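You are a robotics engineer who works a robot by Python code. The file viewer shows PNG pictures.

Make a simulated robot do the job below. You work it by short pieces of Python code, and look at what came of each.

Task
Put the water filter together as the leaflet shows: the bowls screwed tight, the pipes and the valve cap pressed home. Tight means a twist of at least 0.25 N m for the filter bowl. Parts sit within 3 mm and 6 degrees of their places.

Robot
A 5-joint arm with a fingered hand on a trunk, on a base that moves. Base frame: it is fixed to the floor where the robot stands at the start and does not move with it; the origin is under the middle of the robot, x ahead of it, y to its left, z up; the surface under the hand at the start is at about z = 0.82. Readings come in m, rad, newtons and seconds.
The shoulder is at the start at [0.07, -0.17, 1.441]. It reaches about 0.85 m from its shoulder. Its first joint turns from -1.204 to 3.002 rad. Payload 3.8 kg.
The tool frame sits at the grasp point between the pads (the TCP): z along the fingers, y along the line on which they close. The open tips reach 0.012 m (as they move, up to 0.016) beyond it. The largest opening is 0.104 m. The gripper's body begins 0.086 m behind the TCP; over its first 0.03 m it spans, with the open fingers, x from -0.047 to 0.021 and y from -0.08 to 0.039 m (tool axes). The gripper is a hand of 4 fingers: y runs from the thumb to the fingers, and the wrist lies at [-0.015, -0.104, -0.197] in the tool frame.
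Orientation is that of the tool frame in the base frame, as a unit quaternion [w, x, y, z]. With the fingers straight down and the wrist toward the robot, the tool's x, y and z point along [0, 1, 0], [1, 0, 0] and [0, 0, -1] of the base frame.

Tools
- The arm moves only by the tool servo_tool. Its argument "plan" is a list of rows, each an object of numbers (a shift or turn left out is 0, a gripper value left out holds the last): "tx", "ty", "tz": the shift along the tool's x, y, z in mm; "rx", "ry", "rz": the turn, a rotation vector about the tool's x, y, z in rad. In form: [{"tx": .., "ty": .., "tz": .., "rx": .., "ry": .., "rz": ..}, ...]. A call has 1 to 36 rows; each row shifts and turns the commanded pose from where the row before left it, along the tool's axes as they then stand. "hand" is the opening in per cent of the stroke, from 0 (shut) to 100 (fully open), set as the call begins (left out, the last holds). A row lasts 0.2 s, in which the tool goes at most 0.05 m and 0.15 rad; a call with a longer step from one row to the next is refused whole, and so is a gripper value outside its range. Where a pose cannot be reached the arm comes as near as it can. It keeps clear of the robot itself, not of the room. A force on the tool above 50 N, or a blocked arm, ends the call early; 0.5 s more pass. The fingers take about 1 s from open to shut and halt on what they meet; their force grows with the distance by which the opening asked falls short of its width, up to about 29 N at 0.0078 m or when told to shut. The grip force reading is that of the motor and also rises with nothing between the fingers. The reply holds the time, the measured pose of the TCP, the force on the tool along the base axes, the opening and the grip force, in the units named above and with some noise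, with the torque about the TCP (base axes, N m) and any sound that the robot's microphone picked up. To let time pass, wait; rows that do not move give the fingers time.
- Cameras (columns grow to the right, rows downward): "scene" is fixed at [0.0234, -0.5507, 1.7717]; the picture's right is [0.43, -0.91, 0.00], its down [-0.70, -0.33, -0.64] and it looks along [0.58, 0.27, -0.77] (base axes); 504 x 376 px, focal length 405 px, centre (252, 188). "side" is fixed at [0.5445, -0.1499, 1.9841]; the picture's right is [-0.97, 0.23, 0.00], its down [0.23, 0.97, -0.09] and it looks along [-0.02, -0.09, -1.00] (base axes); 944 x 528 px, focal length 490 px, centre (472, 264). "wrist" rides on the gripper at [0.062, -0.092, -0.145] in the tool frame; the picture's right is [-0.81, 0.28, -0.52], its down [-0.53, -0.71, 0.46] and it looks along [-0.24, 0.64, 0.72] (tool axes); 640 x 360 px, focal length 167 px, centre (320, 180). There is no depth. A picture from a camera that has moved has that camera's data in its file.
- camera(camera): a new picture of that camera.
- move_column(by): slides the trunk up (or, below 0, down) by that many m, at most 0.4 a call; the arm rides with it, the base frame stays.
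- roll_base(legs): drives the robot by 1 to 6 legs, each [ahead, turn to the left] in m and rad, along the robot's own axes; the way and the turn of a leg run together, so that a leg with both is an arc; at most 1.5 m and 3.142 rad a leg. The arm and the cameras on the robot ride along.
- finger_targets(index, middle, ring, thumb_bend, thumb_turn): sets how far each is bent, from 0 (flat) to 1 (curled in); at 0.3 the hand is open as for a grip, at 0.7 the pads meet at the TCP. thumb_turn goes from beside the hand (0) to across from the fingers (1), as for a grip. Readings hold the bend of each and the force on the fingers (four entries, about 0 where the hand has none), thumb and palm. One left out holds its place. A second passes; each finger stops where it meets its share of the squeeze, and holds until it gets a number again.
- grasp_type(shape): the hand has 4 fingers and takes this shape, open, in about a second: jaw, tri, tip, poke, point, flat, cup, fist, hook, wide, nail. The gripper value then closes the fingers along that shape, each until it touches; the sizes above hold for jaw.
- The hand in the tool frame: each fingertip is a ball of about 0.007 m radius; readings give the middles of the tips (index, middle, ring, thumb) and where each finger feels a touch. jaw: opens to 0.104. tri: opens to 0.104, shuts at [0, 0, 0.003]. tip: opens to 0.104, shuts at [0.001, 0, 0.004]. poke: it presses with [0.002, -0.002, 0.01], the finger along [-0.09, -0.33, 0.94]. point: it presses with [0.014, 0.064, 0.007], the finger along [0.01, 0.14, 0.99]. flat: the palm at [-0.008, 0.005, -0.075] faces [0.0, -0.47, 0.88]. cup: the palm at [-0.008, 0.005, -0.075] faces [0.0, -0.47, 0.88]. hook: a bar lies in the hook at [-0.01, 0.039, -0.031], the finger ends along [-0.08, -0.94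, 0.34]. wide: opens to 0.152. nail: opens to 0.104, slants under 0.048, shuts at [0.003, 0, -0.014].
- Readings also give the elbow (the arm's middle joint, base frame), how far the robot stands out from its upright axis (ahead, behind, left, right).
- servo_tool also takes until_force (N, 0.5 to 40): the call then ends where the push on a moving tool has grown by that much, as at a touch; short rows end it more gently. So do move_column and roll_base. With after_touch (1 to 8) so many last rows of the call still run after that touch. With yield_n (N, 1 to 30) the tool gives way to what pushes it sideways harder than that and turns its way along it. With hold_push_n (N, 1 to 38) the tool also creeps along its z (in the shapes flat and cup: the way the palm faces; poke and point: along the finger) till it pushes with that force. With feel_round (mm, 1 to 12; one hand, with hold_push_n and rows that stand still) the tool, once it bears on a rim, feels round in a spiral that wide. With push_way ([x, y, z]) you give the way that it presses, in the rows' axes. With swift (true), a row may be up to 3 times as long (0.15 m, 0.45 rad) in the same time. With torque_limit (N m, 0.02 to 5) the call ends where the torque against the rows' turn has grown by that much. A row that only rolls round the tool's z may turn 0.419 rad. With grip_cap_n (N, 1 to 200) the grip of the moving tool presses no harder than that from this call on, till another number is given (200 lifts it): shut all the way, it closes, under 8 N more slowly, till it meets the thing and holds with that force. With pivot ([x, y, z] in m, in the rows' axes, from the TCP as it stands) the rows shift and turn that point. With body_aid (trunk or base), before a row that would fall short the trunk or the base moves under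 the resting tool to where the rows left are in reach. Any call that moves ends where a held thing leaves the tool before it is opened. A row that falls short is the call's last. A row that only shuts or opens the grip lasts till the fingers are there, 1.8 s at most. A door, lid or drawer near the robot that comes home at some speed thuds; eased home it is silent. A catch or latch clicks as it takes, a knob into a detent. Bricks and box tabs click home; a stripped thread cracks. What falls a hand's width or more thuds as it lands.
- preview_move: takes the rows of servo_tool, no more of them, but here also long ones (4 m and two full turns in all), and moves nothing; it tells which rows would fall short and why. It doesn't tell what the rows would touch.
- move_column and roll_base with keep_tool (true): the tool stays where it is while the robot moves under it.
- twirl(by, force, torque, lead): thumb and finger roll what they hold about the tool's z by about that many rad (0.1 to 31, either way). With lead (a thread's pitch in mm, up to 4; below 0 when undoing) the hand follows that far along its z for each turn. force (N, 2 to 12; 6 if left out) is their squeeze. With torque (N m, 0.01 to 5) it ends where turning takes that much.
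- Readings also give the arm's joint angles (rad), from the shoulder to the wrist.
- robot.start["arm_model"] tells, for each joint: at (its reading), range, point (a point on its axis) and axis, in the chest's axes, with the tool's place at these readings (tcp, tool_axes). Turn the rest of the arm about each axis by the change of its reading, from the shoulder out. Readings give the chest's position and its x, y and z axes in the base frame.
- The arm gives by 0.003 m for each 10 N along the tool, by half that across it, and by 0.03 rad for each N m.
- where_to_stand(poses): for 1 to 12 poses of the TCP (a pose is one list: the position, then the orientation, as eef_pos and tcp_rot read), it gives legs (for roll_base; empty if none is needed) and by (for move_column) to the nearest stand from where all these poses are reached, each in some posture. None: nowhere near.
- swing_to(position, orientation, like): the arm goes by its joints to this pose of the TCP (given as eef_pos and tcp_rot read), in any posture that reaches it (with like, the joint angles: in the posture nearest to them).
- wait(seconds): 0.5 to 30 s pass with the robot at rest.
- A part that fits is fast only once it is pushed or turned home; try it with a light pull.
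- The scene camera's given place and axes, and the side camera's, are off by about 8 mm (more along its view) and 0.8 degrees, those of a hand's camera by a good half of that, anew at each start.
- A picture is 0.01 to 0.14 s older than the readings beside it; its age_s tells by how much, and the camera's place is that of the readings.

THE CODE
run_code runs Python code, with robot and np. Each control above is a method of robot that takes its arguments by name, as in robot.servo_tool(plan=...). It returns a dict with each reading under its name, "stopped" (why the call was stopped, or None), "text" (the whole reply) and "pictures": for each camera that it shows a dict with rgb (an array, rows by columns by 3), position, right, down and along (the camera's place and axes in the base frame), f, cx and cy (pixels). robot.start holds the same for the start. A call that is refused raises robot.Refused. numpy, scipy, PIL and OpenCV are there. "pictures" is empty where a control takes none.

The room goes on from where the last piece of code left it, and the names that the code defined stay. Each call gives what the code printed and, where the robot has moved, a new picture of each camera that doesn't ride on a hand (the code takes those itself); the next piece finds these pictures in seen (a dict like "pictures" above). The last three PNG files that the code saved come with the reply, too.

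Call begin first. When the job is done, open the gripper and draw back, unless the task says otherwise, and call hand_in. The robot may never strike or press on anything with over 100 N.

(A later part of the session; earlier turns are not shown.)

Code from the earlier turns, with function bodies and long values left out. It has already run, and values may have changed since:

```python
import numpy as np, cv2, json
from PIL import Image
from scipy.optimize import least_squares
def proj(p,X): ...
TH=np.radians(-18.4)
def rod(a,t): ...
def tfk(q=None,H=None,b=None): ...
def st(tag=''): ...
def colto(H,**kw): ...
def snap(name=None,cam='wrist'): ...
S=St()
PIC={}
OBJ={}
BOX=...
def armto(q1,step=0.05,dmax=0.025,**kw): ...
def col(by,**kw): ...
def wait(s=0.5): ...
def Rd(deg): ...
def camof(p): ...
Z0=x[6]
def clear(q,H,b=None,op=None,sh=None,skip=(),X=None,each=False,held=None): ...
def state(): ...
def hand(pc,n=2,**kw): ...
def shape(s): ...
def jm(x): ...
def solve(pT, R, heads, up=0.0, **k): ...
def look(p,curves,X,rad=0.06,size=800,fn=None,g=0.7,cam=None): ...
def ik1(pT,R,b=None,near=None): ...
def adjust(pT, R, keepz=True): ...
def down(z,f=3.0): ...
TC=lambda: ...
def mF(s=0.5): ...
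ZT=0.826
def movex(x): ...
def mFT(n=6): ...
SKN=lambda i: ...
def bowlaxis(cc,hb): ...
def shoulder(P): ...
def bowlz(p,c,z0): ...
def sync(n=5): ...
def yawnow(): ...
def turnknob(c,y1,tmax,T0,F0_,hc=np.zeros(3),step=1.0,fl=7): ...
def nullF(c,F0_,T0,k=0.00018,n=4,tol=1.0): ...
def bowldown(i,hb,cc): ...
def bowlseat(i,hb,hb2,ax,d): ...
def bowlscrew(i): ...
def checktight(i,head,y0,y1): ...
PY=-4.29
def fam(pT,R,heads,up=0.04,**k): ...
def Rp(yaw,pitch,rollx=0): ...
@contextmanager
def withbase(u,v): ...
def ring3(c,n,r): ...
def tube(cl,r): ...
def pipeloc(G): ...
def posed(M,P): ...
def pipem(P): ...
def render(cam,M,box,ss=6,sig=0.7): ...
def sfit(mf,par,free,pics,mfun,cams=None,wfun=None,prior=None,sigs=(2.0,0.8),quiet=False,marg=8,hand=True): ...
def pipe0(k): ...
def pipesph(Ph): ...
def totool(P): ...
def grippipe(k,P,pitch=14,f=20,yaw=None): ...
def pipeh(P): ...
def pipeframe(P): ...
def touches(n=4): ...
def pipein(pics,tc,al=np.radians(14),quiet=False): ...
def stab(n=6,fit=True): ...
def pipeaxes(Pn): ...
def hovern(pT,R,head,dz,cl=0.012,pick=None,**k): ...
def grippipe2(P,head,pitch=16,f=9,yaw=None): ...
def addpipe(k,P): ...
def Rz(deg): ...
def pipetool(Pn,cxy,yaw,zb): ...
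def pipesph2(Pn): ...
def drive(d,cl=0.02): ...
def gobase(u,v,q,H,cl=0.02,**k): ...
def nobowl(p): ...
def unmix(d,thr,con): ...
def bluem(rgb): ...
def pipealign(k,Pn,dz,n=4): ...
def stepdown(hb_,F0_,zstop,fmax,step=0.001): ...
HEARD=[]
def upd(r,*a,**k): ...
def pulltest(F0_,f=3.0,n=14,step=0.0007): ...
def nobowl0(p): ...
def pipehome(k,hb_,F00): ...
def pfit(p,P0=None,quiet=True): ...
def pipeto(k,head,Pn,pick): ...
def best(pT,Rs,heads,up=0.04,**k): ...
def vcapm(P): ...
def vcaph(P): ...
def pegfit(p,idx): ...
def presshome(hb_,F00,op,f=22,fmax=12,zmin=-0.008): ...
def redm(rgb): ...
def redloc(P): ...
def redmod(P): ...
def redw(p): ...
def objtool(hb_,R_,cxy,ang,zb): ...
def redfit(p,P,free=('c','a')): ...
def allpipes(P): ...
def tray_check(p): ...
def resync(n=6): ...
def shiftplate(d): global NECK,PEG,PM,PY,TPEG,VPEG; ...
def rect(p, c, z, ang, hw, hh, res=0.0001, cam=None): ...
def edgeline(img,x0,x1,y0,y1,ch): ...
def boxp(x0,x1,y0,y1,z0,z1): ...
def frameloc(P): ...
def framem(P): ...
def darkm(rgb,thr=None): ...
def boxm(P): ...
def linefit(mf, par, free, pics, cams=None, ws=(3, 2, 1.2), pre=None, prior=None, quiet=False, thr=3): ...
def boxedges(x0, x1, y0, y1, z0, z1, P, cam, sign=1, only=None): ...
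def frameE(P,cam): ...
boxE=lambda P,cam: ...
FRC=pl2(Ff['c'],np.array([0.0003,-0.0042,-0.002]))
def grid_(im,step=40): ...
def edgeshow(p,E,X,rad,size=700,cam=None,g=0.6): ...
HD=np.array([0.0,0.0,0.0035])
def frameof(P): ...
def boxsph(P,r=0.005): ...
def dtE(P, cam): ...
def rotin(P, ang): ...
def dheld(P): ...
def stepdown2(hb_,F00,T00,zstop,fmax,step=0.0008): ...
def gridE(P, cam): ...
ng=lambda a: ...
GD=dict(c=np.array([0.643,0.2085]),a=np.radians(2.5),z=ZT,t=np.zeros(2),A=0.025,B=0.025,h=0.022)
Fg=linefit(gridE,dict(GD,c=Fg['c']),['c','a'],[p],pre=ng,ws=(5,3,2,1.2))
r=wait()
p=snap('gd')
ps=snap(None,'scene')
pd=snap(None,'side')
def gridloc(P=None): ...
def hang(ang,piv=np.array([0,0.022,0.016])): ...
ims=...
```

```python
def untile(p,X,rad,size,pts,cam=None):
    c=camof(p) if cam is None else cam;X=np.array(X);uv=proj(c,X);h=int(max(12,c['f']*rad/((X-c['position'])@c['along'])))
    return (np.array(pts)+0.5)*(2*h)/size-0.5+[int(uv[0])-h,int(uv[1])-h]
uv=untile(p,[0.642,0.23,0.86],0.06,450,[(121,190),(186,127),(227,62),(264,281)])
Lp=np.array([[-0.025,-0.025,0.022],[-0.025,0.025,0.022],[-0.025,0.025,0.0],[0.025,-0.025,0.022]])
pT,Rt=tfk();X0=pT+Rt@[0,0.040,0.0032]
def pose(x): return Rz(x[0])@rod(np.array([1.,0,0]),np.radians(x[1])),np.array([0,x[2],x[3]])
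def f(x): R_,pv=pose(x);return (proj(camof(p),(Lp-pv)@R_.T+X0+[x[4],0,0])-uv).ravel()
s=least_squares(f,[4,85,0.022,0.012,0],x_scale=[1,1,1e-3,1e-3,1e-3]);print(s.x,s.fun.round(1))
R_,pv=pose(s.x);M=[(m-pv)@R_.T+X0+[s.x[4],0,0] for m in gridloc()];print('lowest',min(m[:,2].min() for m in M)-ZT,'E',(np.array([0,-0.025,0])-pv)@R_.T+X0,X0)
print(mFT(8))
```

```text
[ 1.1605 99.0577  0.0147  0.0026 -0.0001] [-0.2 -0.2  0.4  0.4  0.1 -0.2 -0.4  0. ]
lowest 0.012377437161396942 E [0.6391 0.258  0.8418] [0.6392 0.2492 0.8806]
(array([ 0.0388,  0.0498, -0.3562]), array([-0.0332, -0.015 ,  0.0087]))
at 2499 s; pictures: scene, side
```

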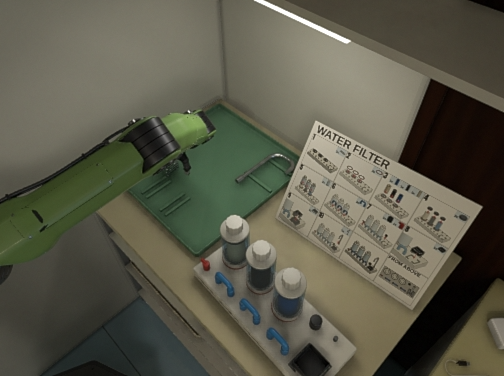

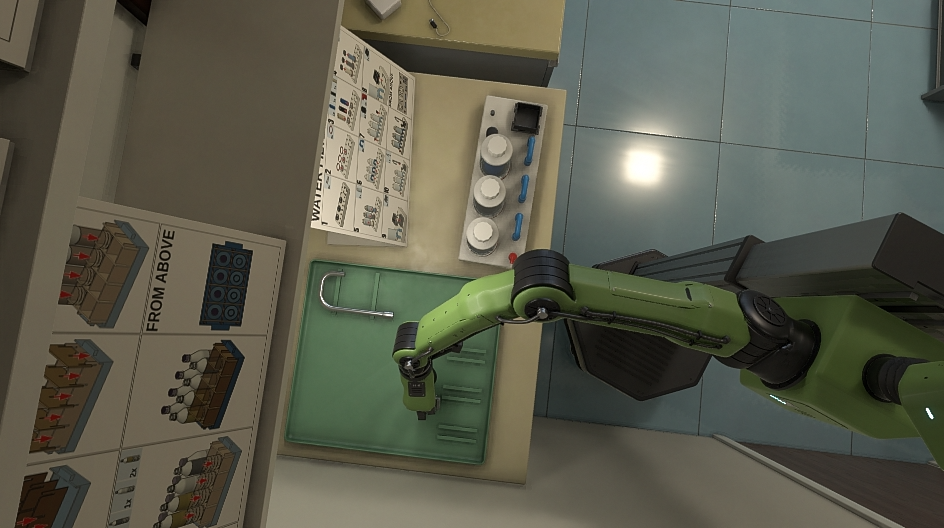

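```python
def tilec(p,size=360): return look(p,[],[0,0.035,0.02],0.05,size,cam=TC(),g=0.6)
R=Rd(yawnow());adjust(tfk()[0]+[0.006,-0.02,0],R);wait();ims=[tilec(snap())];z0_=tfk()[0][2]
for i in range(7):
    col(-0.002);F_=mF(1.0);ims.append(tilec(snap()));print('%.0f'%((tfk()[0][2]-z0_)*1e3),F_.round(2),S.r['touch'][:2],S.r['finger forces'][:2])
    if F_[2]>0.5: break
while len(ims)<8: ims.append(ims[-1]*0)
Image.fromarray(np.vstack([np.hstack(ims[:4]),np.hstack(ims[4:])])).save('a.png')
```

```text
-2 [ 0.13 -0.09 -0.44] [[0.0023, 0.0387, 0.0041], [-0.0032, 0.0393, 0.0043]] [1.1, 1.2]
-4 [ 0.45 -0.03  0.45] [[0.0022, 0.0396, 0.0036], [-0.0032, 0.039, 0.0039]] [1.4, 1.4]
-6 [0.02 0.04 0.39] [[0.0032, 0.0401, 0.0026], [-0.0034, 0.0411, 0.0023]] [1.3, 1.3]
-8 [0.03 0.38 1.6 ] [[0.0027, 0.0405, 0.0023], [-0.0024, 0.0413, 0.0016]] [1.4, 1.1]
at 2509 s; pictures: scene, side, a.png
```

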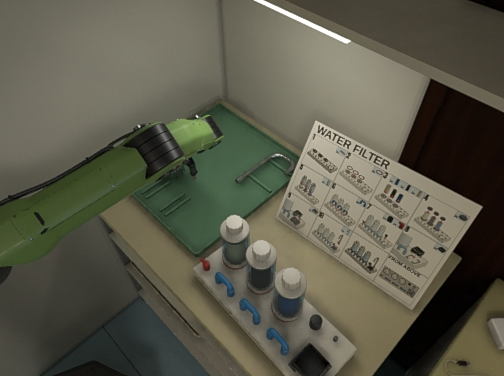

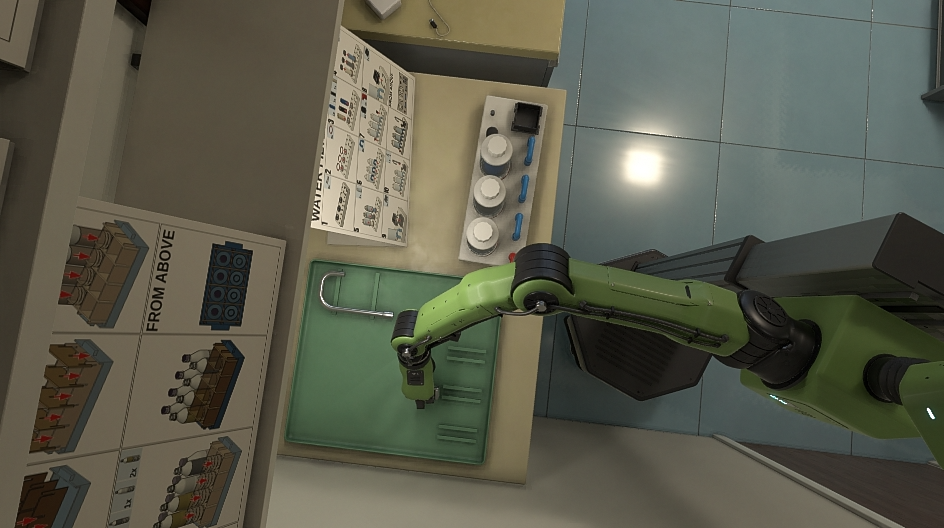

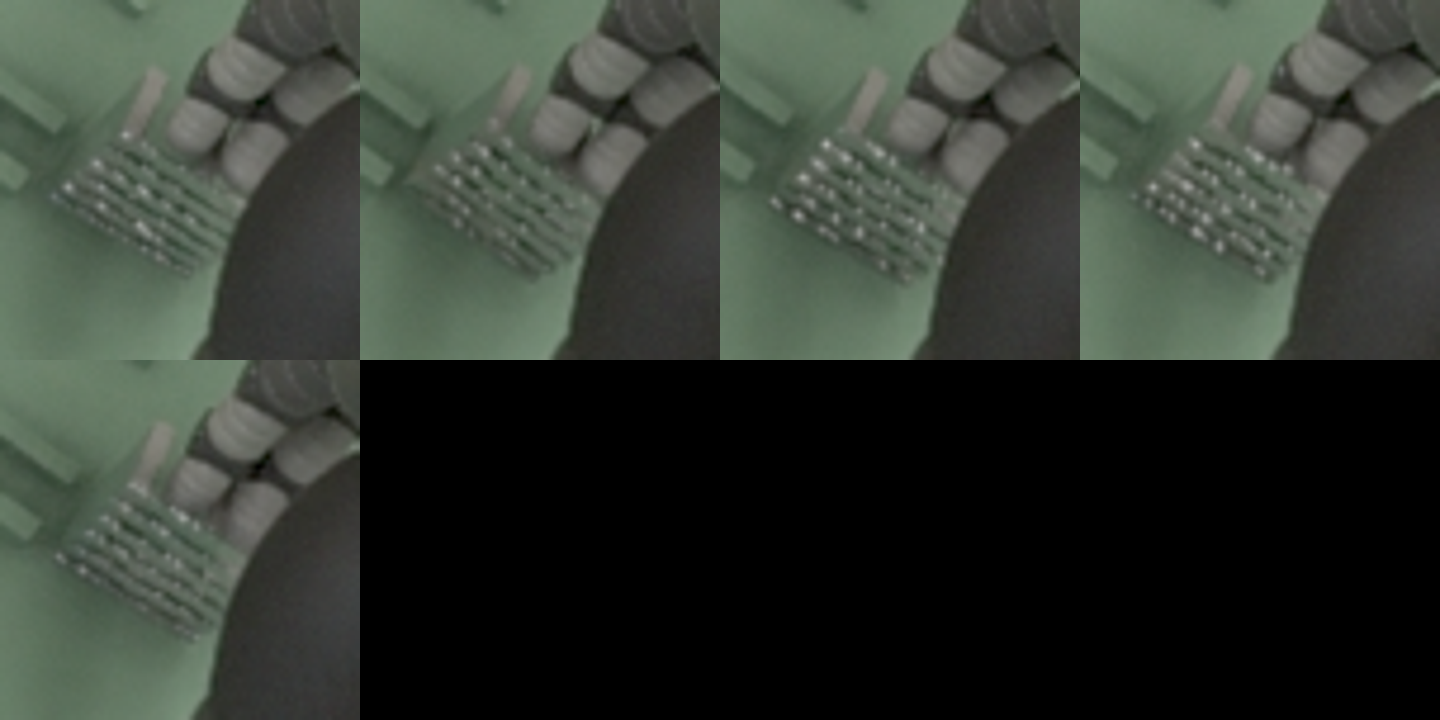

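```python
col(0.001);yv=np.array([np.cos(np.radians(yawnow())),np.sin(np.radians(yawnow())),0]);P0_=tfk()[0].copy()
arc=lambda th:yv*(0.046*np.cos(th)-0.012*np.sin(th))+np.array([0,0,0.046*np.sin(th)+0.012*np.cos(th)])
print([ (t,round(ik1(P0_+arc(np.radians(t))-arc(np.pi/2),R)[5],4)) for t in (90,75,60,45,30,15,5)],S.H)
def arcgo(t0,t1,every=4):
    ims=[]
    for i,t in enumerate(np.arange(t0-3,t1-0.1,-3)):
        tgt=P0_+arc(np.radians(t))-arc(np.pi/2);x=ik1(tgt,R)
        if x[5]<S.H-0.0003: colto(x[5])
        armto(x[:5],step=0.03,dmax=0.008)
        if x[5]>S.H+0.0003: colto(x[5])
        if i%every==every-1:
            F_=mF();ims.append(tilec(snap()));print(t,F_.round(1),S.r['touch'][:2],S.r['finger forces'][:2])
    return ims
ims=arcgo(90,42);Image.fromarray(np.hstack(ims)).save('a.png')
```

```text
[(90, np.float64(1.1928)), (75, np.float64(1.1855)), (60, np.float64(1.1742)), (45, np.float64(1.1597)), (30, np.float64(1.1431)), (15, np.float64(1.1259)), (5, np.float64(1.1148))] 1.1925533356189746
78.0 [-0.2  0.2 -0.5] [[0.0035, 0.041, 0.002], [-0.0026, 0.0412, 0.0022]] [1.7, 1.7]
66.0 [ 0.5 -0.1 -0.7] [[0.0021, 0.0409, 0.0031], [-0.0031, 0.0407, 0.003]] [1.7, 1.6]
54.0 [ 0.1 -0.1 -0.5] [[0.0023, 0.0406, 0.0017], [-0.0035, 0.04, 0.001]] [2.1, 2.1]
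42.0 [-0.1  0.2 -0.6] [[0.0032, 0.0418, 0.0005], [-0.0027, 0.0395, 0.0032]] [2.2, 2.3]
at 2537 s; pictures: scene, side, a.png
```

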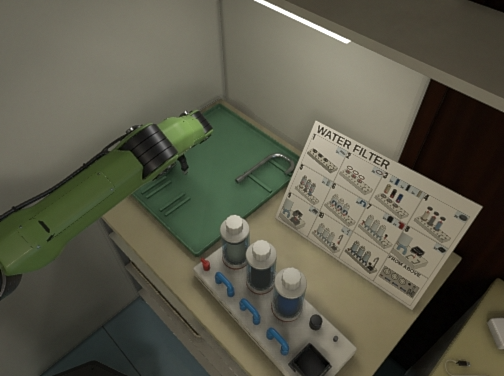

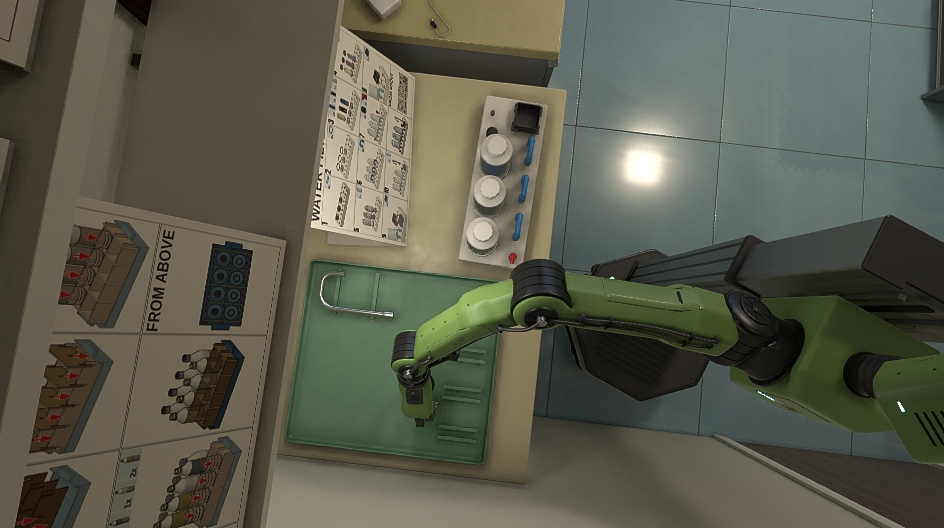

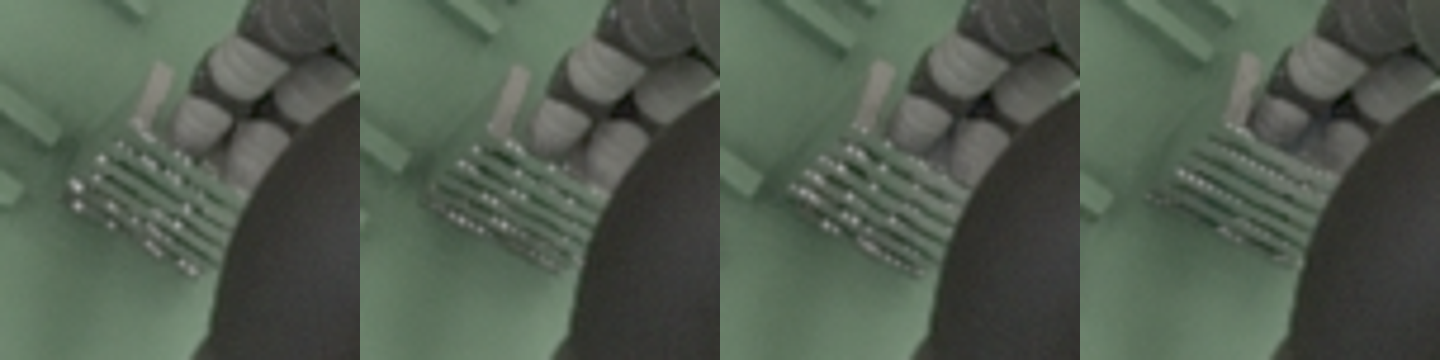

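```python
del BOX['grid']
z_=tfk()[0][2];col(0.012);tgt=np.r_[0.672,0.075,tfk()[0][2]]
for t in (0.25,0.5,0.75,1.0):
    a_=tfk()[0];x=ik1(a_+(tgt-a_)*(0.25/(1.25-t)),R);print(x.round(2),clear(x[:5],x[5]));assert clear(x[:5],x[5])[0]>0.008;movex(x)
wait();st();F0h=mF(2.0);print(F0h)
r=down(z_+0.002,4)
for i in range(10):
    col(-0.001);F_=mF(1.0);print('%.1f'%((tfk()[0][2]-z_)*1e3),F_.round(2))
    if F_[2]>0.25: break
ims=[tilec(snap(),450)]
r=robot.finger_targets(index=0.36);upd(r);wait();print(S.r['fingertips'],S.r.get('touch'),S.r['finger forces']);ims.append(tilec(snap(),450))
r=robot.finger_targets(index=0.28);upd(r);wait();print(S.r['fingertips'],S.r.get('touch'),S.r['finger forces']);ims.append(tilec(snap(),450))
Image.fromarray(np.hstack(ims)).save('a.png')
```

```text
[-0.89  1.87  1.08  0.79  1.48  1.19] (0.0459, 'floor')
[-0.91  1.8   1.02  0.84  1.41  1.21] (0.0457, 'floor')
[-0.93  1.75  0.95  0.91  1.35  1.22] (0.0457, 'floor')
[-0.95  1.69  0.87  1.    1.3   1.22] (0.0459, 'floor')
 t=2550 T [0.6721 0.075  0.8824] read [0.6722 0.0746 0.882 ] yaw 93.9 tilt 0.0 q [-0.9475  1.6948  0.8662  0.9953  1.2955] H 1.2238 F [0.1, 0.2, -0.4] open 0.0654 grip 0.1 stop None ['mean force: [-0.57, -0.04, -0.31]', 'touch: [[0.0035, 0.0421, 0.0004], [-0.0031, 0.039, 0.003], -, -]']
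[ 0.0413  0.2877 -0.42  ]
1.2 [-0.04 -0.03 -0.11]
0.2 [-0.11 -0.08 -0.54]
-0.7 [ 0.2   0.26 -0.07]
-1.6 [0.37 0.11 1.09]
[[0.0105, 0.0442, 0.0055], [-0.0086, 0.0405, 0.0044], [-0.0254, -0.0072, -0.0553], [0.0002, -0.0401, 0.0027]] [[0.004, 0.0454, 0.0011], [-0.0032, 0.0405, 0.004], None, None] [1.5, 1.8, 0.0, 0.0, 0.0, 0.0]
[[0.0092, 0.0438, 0.0044], [-0.0086, 0.0405, 0.0044], [-0.0254, -0.0072, -0.0553], [0.0002, -0.0401, 0.0027]] [[0.0033, 0.0441, 0.0002], [-0.0036, 0.0407, 0.0038], None, None] [1.6, 1.4, 0.1, 0.0, 0.0, 0.0]
at 2563 s; pictures: scene, side, a.png
```

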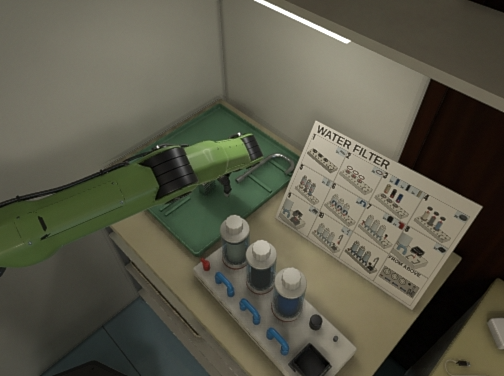

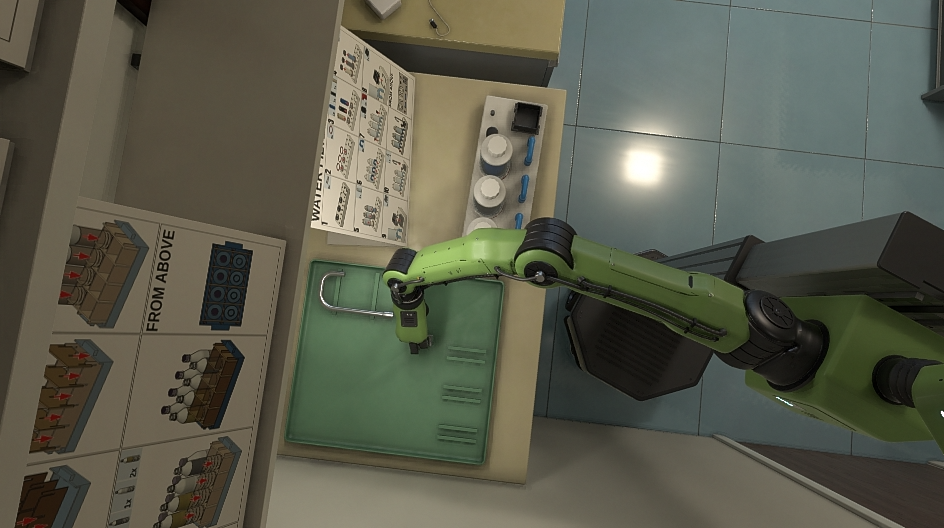

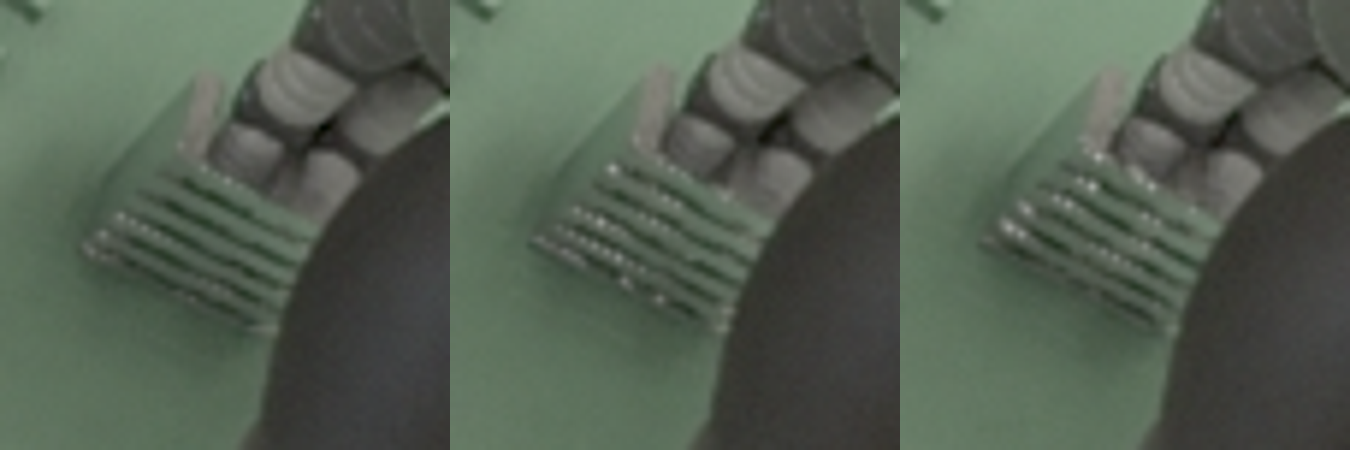

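```python
r=robot.servo_tool(plan=[{'tx':0}],grip_cap_n=30);upd(r);print(S.r['bend'],S.r['fingertips'])
ims=[]
for b_ in (0.33,0.24):
    r=robot.finger_targets(index=b_);upd(r);wait();print(S.r['bend'],S.r['fingertips'],S.r.get('touch'),S.r['finger forces'],S.r['mean force']);ims.append(tilec(snap(),450))
Image.fromarray(np.hstack(ims)).save('a.png')
```

```text
[0.37, 0.45, 0.95, 0.45, 0.99] [[0.0097, 0.049, 0.0047], [-0.0086, 0.0405, 0.0044], [-0.0254, -0.0072, -0.0553], [0.0002, -0.0401, 0.0027]]
[0.34, 0.45, 0.95, 0.44, 0.99] [[0.0109, 0.0532, 0.0042], [-0.009, 0.0391, 0.0046], [-0.0254, -0.0072, -0.0553], [-0.0004, -0.0412, 0.0028]] None [0.1, 0.2, 0.1, 0.0, 0.1, 0.0] [-0.02, 0.06, -0.27]
[0.24, 0.45, 0.95, 0.44, 0.99] [[0.0069, 0.0657, -0.0001], [-0.009, 0.0391, 0.0046], [-0.0254, -0.0072, -0.0553], [-0.0004, -0.0412, 0.0028]] None [0.0, 0.2, 0.0, 0.1, 0.0, 0.0] [0.28, -0.31, -0.02]
at 2567 s; pictures: scene, side, a.png
```

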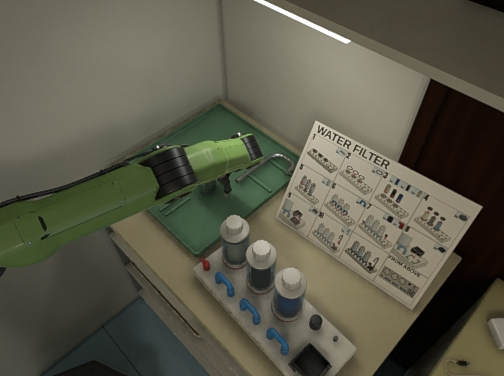

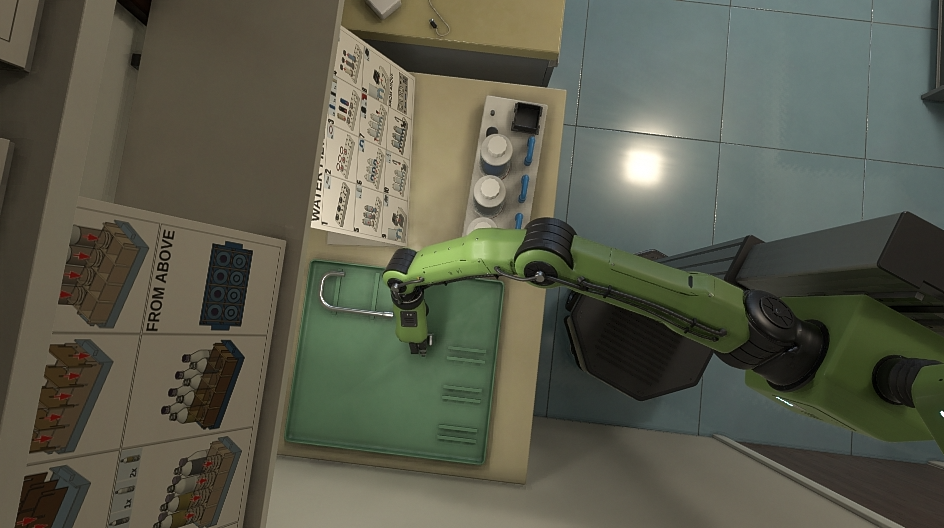

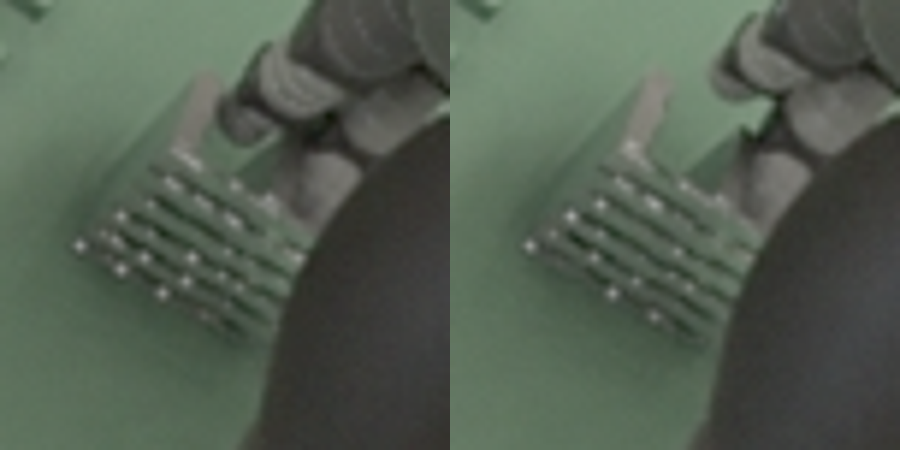

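```python
pT,Rt=tfk();adjust(pT+Rt@[-0.0015,0,0],Rt);wait();print(S.r['finger forces'],S.r.get('touch'))
col(0.01);col(0.035);wait();st();shape('tip');hand(64,3,grip_cap_n=30);wait();p=snap('ge')
def gstand(P): return posed([(m-[0,-0.025,0.011])@rod(np.array([1.,0,0]),np.pi/2).T for m in gridloc()],P)
GS=dict(c=np.array([0.669,0.117]),a=np.radians(3.9),z=ZT,t=np.zeros(2))
Image.fromarray(np.hstack([look(p,[],[*GS['c'],0.85],0.05,700,g=0.6),look(p,gstand(GS),[*GS['c'],0.85],0.05,700,g=0.6)])).save('a.png')
```

```text
[0.0, 0.1, 0.0, 0.0, 0.0, 0.0] None
 t=2571 T [0.6746 0.0753 0.9147] read [0.6751 0.0745 0.9134] yaw 93.8 tilt 0.0 q [-0.946   1.6994  0.8546  1.0065  1.3019] H 1.2522 F [0.7, 0.7, -1.0] open 0.0919 grip 0.1 stop None ['mean force: [-0.27, -0.45, 0.32]']
at 2574 s; pictures: scene, side, a.png
```

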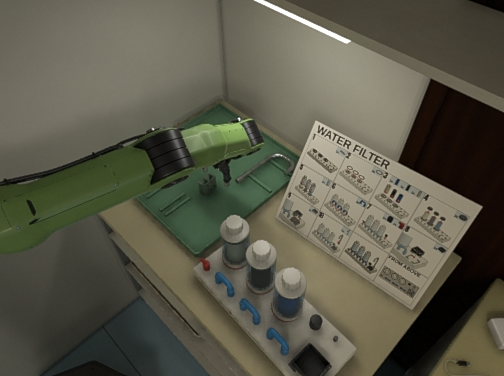

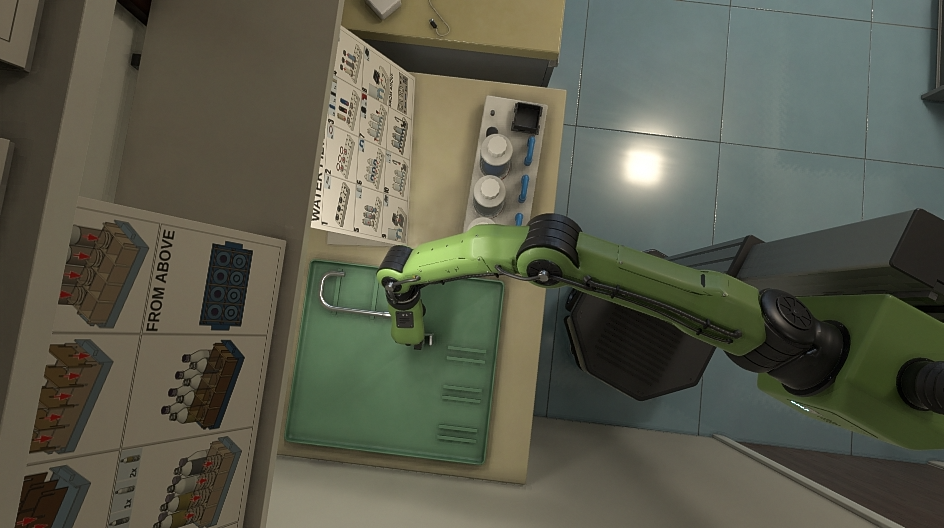

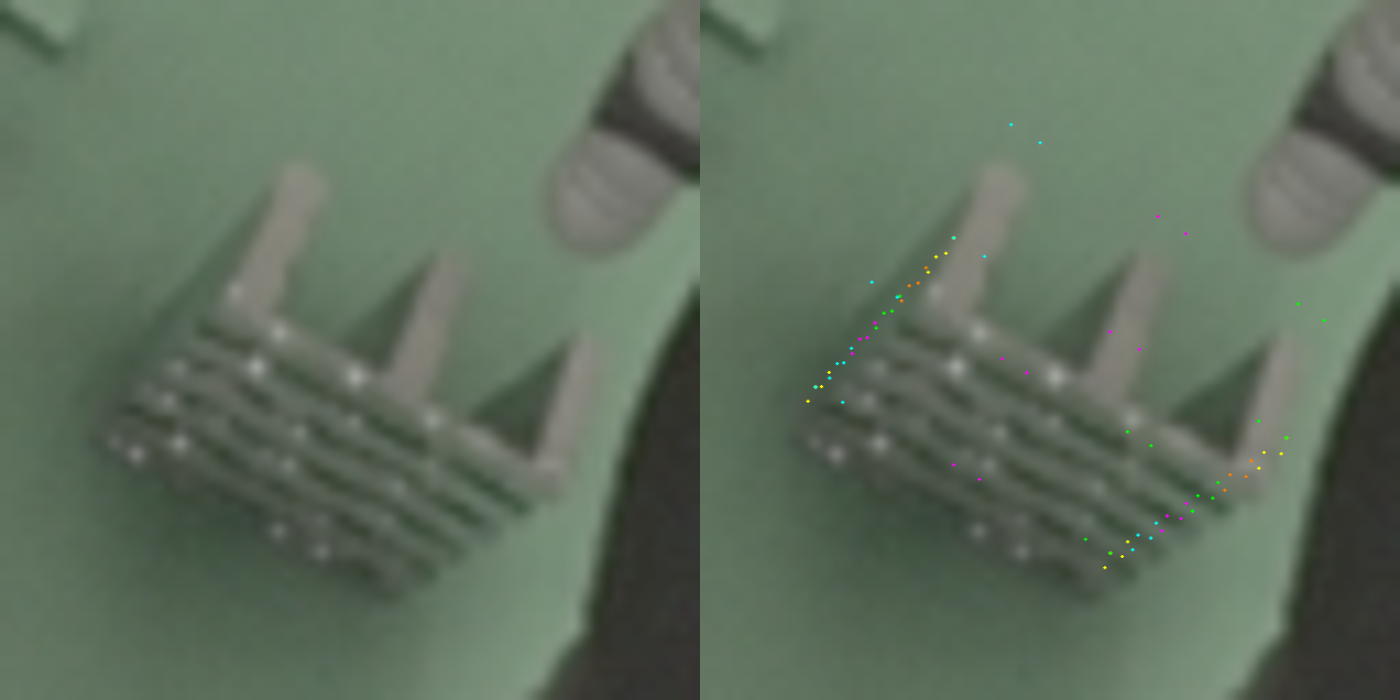

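```python
uv=untile(p,[*GS['c'],0.85],0.05,700,[(302,166),(452,250),(587,334),(97,437),(392,600),(562,495)])
Lp=np.array([[-0.0228,0.011,0.05],[0,0.011,0.05],[0.0228,0.011,0.05],[-0.025,-0.011,0],[0.025,-0.011,0],[0.025,-0.011,0.05]])
s=least_squares(lambda x:(proj(camof(p),Lp@Rz(x[2]).T+[x[0],x[1],ZT])-uv).ravel(),[0.669,0.111,4],x_scale=[1e-3,1e-3,1]);print(s.x,s.fun.round(1))
GS.update(c=s.x[:2],a=np.radians(s.x[2]));OBJ['grid']=[*GS['c'],0.028,0.82,0.877]
pin=np.r_[GS['c']+Rz(s.x[2])[:2,:2]@[0,-0.0025],ZT+0.043];R=Rd(s.x[2]+2)
fam(pin-R@HD,R,range(30,56,3),op=0.064,skip=('grid',))
```

```text
[0.6688 0.1111 5.0195] [ 0.  -0.1  0.   0.4  0.8  0.6 -1.1 -0.1 -0.2 -0.2  0.5 -0.7]
   head 30 [ 0.95  0.25  1.44 -1.78  0.24  1.05] jm 0.23 -0.0019 table
   head 30 [ 0.7   0.24  1.36 -1.45  0.3   1.19] jm 0.56 0.0361 floor
   head 33 [ 0.57  0.27  1.1  -1.07  0.38  1.33] jm 0.67 0.0361 floor
   head 36 [ 0.55  0.3   0.87 -0.84  0.43  1.39] jm 0.70 0.0361 floor
   head 39 [ 0.58  0.32  0.64 -0.65  0.46  1.44] jm 0.60 0.0361 floor
at 2574 s; pictures: none, as the robot has not moved
```

```python
import inspect
print(state())
p=snap('s0','scene'); p=snap('s1','side'); p=snap('s2','wrist')
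```

```text
[-0.946   1.6994  0.8546  1.0065  1.3019  1.2522  0.8247]
at 2574 s; pictures: none, as the robot has not moved
```

```python
import types
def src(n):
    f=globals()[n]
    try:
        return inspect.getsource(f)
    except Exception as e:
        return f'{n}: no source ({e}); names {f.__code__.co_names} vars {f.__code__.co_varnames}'
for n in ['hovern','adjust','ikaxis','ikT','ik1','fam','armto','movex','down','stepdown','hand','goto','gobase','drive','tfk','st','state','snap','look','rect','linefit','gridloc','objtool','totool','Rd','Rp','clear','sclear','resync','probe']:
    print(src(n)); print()
```

```text
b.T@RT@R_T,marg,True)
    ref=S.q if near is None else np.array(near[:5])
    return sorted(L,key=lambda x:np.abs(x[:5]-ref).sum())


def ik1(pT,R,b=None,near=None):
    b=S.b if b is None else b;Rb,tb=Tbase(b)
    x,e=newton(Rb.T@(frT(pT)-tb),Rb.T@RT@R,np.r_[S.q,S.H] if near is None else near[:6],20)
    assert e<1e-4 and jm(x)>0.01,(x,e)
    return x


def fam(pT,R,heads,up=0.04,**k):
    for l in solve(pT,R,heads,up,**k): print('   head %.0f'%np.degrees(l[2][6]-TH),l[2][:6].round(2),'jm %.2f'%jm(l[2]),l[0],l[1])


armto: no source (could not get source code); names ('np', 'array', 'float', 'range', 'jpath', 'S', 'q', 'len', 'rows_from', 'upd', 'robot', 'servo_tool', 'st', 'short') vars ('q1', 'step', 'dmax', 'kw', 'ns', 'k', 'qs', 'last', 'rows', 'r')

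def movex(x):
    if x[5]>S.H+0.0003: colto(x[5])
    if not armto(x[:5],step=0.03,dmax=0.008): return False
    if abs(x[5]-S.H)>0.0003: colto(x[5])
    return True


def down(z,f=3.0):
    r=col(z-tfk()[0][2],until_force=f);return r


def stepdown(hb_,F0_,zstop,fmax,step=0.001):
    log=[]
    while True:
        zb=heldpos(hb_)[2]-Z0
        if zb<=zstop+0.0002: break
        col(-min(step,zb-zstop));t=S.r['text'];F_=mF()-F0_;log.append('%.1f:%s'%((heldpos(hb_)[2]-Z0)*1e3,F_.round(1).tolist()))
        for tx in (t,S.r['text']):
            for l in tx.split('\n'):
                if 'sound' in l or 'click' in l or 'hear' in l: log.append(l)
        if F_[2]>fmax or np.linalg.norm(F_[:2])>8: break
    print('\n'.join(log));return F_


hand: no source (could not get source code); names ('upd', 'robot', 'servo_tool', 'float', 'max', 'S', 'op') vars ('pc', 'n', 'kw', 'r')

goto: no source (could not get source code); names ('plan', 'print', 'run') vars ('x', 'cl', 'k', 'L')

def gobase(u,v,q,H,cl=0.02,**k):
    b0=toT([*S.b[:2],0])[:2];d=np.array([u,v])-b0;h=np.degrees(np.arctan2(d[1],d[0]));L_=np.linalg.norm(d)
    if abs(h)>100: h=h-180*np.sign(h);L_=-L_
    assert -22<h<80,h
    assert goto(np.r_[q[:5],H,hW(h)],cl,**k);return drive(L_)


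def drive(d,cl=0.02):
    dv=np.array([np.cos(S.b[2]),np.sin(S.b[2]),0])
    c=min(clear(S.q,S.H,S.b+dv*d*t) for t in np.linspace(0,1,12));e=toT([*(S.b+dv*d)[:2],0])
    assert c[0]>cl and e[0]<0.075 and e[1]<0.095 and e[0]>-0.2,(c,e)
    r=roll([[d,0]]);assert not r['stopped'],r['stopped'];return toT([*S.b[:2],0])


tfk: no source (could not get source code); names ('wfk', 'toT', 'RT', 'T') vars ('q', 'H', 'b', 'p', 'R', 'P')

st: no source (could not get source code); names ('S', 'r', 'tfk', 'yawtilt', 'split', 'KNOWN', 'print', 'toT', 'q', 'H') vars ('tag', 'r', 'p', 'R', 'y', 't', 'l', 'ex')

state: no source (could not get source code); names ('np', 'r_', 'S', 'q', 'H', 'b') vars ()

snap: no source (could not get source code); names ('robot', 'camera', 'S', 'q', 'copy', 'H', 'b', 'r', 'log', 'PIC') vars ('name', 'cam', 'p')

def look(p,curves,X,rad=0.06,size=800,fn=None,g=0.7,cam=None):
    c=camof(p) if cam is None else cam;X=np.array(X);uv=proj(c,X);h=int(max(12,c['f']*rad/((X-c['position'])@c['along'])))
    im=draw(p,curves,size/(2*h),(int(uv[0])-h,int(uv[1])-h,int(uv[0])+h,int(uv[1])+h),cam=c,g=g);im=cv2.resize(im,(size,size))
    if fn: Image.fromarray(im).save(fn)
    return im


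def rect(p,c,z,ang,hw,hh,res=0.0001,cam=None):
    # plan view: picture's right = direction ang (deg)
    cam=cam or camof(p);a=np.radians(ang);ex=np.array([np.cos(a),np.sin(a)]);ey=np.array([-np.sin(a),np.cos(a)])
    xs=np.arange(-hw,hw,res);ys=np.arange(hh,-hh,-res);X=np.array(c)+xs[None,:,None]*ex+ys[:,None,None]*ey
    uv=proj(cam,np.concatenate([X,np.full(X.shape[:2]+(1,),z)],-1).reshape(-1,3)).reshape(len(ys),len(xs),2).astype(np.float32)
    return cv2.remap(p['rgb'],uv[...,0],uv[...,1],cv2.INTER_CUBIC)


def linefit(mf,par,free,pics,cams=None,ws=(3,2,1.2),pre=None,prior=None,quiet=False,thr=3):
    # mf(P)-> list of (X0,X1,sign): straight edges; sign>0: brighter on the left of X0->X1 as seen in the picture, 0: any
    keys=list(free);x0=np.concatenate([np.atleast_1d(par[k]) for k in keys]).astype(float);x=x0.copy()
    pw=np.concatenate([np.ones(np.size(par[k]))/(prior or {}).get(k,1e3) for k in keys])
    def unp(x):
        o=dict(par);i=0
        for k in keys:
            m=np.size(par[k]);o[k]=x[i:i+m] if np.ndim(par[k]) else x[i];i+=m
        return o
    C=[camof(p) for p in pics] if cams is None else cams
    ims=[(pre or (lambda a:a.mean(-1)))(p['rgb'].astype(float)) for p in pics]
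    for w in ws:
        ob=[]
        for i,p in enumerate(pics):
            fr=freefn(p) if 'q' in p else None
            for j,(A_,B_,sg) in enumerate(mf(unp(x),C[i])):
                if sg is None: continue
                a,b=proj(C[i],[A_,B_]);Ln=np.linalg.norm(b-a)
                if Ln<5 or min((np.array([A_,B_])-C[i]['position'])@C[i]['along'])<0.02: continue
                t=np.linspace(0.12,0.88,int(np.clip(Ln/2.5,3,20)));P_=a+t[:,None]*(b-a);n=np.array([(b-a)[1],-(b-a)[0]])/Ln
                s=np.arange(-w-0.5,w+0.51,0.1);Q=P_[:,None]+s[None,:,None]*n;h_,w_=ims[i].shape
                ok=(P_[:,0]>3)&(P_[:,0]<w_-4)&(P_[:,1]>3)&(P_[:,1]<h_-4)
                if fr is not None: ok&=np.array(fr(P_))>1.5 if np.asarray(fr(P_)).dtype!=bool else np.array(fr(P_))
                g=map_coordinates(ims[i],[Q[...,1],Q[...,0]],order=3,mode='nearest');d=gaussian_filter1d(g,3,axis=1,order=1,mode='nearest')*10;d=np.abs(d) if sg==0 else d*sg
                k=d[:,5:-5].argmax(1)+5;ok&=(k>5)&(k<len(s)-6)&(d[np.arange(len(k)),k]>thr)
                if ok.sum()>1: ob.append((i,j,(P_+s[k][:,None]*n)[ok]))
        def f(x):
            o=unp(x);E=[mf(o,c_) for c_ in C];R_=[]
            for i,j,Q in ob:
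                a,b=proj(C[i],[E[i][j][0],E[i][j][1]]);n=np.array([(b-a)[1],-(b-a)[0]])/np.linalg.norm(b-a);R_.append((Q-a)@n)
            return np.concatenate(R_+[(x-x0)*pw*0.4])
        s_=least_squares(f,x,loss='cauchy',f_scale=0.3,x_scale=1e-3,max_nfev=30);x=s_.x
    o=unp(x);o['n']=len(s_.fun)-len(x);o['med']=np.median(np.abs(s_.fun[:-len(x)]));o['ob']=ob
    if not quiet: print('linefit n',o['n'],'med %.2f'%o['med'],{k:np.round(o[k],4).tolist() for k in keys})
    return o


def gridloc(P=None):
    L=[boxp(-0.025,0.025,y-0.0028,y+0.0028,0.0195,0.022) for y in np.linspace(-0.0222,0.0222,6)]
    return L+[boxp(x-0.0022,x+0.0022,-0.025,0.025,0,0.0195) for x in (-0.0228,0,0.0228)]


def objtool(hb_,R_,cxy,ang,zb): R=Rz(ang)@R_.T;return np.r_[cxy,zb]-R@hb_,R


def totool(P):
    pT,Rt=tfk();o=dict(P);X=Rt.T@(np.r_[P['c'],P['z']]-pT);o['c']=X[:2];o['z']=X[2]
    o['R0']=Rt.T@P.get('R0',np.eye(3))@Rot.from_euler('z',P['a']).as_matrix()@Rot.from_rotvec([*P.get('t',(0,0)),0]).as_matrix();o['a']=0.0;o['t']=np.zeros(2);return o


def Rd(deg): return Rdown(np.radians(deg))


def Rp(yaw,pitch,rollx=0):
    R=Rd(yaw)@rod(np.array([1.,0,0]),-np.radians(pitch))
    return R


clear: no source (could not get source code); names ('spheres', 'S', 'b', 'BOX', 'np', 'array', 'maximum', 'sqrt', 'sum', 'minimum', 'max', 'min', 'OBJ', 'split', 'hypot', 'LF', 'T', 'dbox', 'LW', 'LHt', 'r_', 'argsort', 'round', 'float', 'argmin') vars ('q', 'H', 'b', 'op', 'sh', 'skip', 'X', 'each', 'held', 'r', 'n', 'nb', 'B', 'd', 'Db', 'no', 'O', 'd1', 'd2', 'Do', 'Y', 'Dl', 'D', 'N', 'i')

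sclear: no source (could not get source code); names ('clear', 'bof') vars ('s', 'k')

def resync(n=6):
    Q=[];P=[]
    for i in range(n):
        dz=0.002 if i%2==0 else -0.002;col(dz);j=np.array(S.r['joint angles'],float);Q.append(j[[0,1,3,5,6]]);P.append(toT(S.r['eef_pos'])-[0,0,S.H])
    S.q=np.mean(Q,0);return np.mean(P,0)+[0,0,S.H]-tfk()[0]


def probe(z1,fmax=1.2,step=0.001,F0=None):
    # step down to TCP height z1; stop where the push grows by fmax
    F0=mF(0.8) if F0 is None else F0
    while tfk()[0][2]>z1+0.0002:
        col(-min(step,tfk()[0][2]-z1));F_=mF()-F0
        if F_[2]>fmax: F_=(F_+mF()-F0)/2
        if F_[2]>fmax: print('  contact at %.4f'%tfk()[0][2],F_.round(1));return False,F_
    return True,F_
at 2574 s; pictures: none, as the robot has not moved
```

```python
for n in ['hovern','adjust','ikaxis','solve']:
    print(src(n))
Image.fromarray(cv2.resize(PIC['s0']['rgb'],None,fx=3,fy=3,interpolation=cv2.INTER_CUBIC)).save('a.png')
Image.fromarray(cv2.resize(PIC['s1']['rgb'],None,fx=2,fy=2,interpolation=cv2.INTER_CUBIC)).save('b.png')
Image.fromarray(cv2.resize(PIC['s2']['rgb'],None,fx=2.5,fy=2.5,interpolation=cv2.INTER_CUBIC)).save('c.png')
print([k for k in PIC.keys()][:400])
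print(robot.start['arm_model'])
```

```text
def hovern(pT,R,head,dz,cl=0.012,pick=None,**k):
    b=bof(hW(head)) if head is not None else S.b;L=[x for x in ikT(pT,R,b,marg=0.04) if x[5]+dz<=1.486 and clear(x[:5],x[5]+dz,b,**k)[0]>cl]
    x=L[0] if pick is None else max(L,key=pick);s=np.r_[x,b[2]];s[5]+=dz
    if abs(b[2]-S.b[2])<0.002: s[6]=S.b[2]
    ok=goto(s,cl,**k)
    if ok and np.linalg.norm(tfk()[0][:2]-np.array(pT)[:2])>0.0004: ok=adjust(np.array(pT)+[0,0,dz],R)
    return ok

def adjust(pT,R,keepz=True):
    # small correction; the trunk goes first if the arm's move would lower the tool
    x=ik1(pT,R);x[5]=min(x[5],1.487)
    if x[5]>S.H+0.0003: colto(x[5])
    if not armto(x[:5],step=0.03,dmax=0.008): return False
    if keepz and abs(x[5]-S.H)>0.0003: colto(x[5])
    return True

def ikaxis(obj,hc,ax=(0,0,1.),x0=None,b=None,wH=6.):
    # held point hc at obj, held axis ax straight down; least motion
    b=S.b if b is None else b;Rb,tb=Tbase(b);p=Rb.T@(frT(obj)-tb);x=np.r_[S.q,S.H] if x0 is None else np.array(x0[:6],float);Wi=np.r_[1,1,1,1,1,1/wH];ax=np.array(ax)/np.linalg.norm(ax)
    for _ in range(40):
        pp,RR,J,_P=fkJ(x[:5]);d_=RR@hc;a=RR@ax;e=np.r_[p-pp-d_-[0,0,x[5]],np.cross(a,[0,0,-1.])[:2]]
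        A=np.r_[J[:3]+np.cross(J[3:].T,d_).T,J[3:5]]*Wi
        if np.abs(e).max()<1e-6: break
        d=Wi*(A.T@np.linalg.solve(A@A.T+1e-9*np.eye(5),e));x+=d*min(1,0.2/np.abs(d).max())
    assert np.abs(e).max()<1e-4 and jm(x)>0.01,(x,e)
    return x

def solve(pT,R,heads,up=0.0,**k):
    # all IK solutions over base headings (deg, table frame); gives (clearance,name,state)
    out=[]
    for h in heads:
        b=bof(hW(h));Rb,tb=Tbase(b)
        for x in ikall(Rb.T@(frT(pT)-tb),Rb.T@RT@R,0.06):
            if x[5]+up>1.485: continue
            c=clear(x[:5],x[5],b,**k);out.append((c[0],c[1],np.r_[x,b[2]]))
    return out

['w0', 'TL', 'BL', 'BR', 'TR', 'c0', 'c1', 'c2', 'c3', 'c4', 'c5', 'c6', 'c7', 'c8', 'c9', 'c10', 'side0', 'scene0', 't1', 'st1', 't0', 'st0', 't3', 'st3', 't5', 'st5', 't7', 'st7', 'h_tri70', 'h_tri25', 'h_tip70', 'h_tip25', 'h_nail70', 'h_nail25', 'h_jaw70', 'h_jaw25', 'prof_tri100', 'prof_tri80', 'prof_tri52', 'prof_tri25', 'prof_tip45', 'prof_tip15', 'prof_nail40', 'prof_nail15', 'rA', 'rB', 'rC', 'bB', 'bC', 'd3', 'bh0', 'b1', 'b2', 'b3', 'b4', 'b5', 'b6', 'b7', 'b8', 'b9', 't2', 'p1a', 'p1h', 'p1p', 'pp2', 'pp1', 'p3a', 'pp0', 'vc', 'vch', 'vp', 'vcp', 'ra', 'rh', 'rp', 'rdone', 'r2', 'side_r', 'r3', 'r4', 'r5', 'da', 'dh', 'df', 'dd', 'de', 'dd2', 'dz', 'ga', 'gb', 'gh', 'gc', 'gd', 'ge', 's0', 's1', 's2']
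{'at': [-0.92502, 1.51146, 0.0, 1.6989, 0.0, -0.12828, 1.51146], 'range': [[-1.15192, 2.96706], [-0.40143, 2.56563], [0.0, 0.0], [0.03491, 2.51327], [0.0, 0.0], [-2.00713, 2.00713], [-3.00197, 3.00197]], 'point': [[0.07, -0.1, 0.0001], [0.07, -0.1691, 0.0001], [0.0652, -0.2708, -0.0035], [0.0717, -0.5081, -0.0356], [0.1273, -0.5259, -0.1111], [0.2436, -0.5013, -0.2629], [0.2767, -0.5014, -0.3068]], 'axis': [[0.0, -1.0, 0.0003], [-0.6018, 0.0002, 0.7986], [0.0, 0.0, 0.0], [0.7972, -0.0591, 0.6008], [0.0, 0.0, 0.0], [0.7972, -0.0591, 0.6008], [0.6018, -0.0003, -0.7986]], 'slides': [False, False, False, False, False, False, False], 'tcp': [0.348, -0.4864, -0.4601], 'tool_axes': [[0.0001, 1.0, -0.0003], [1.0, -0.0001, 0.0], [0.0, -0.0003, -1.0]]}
at 2574 s; pictures: a.png, b.png, c.png
```

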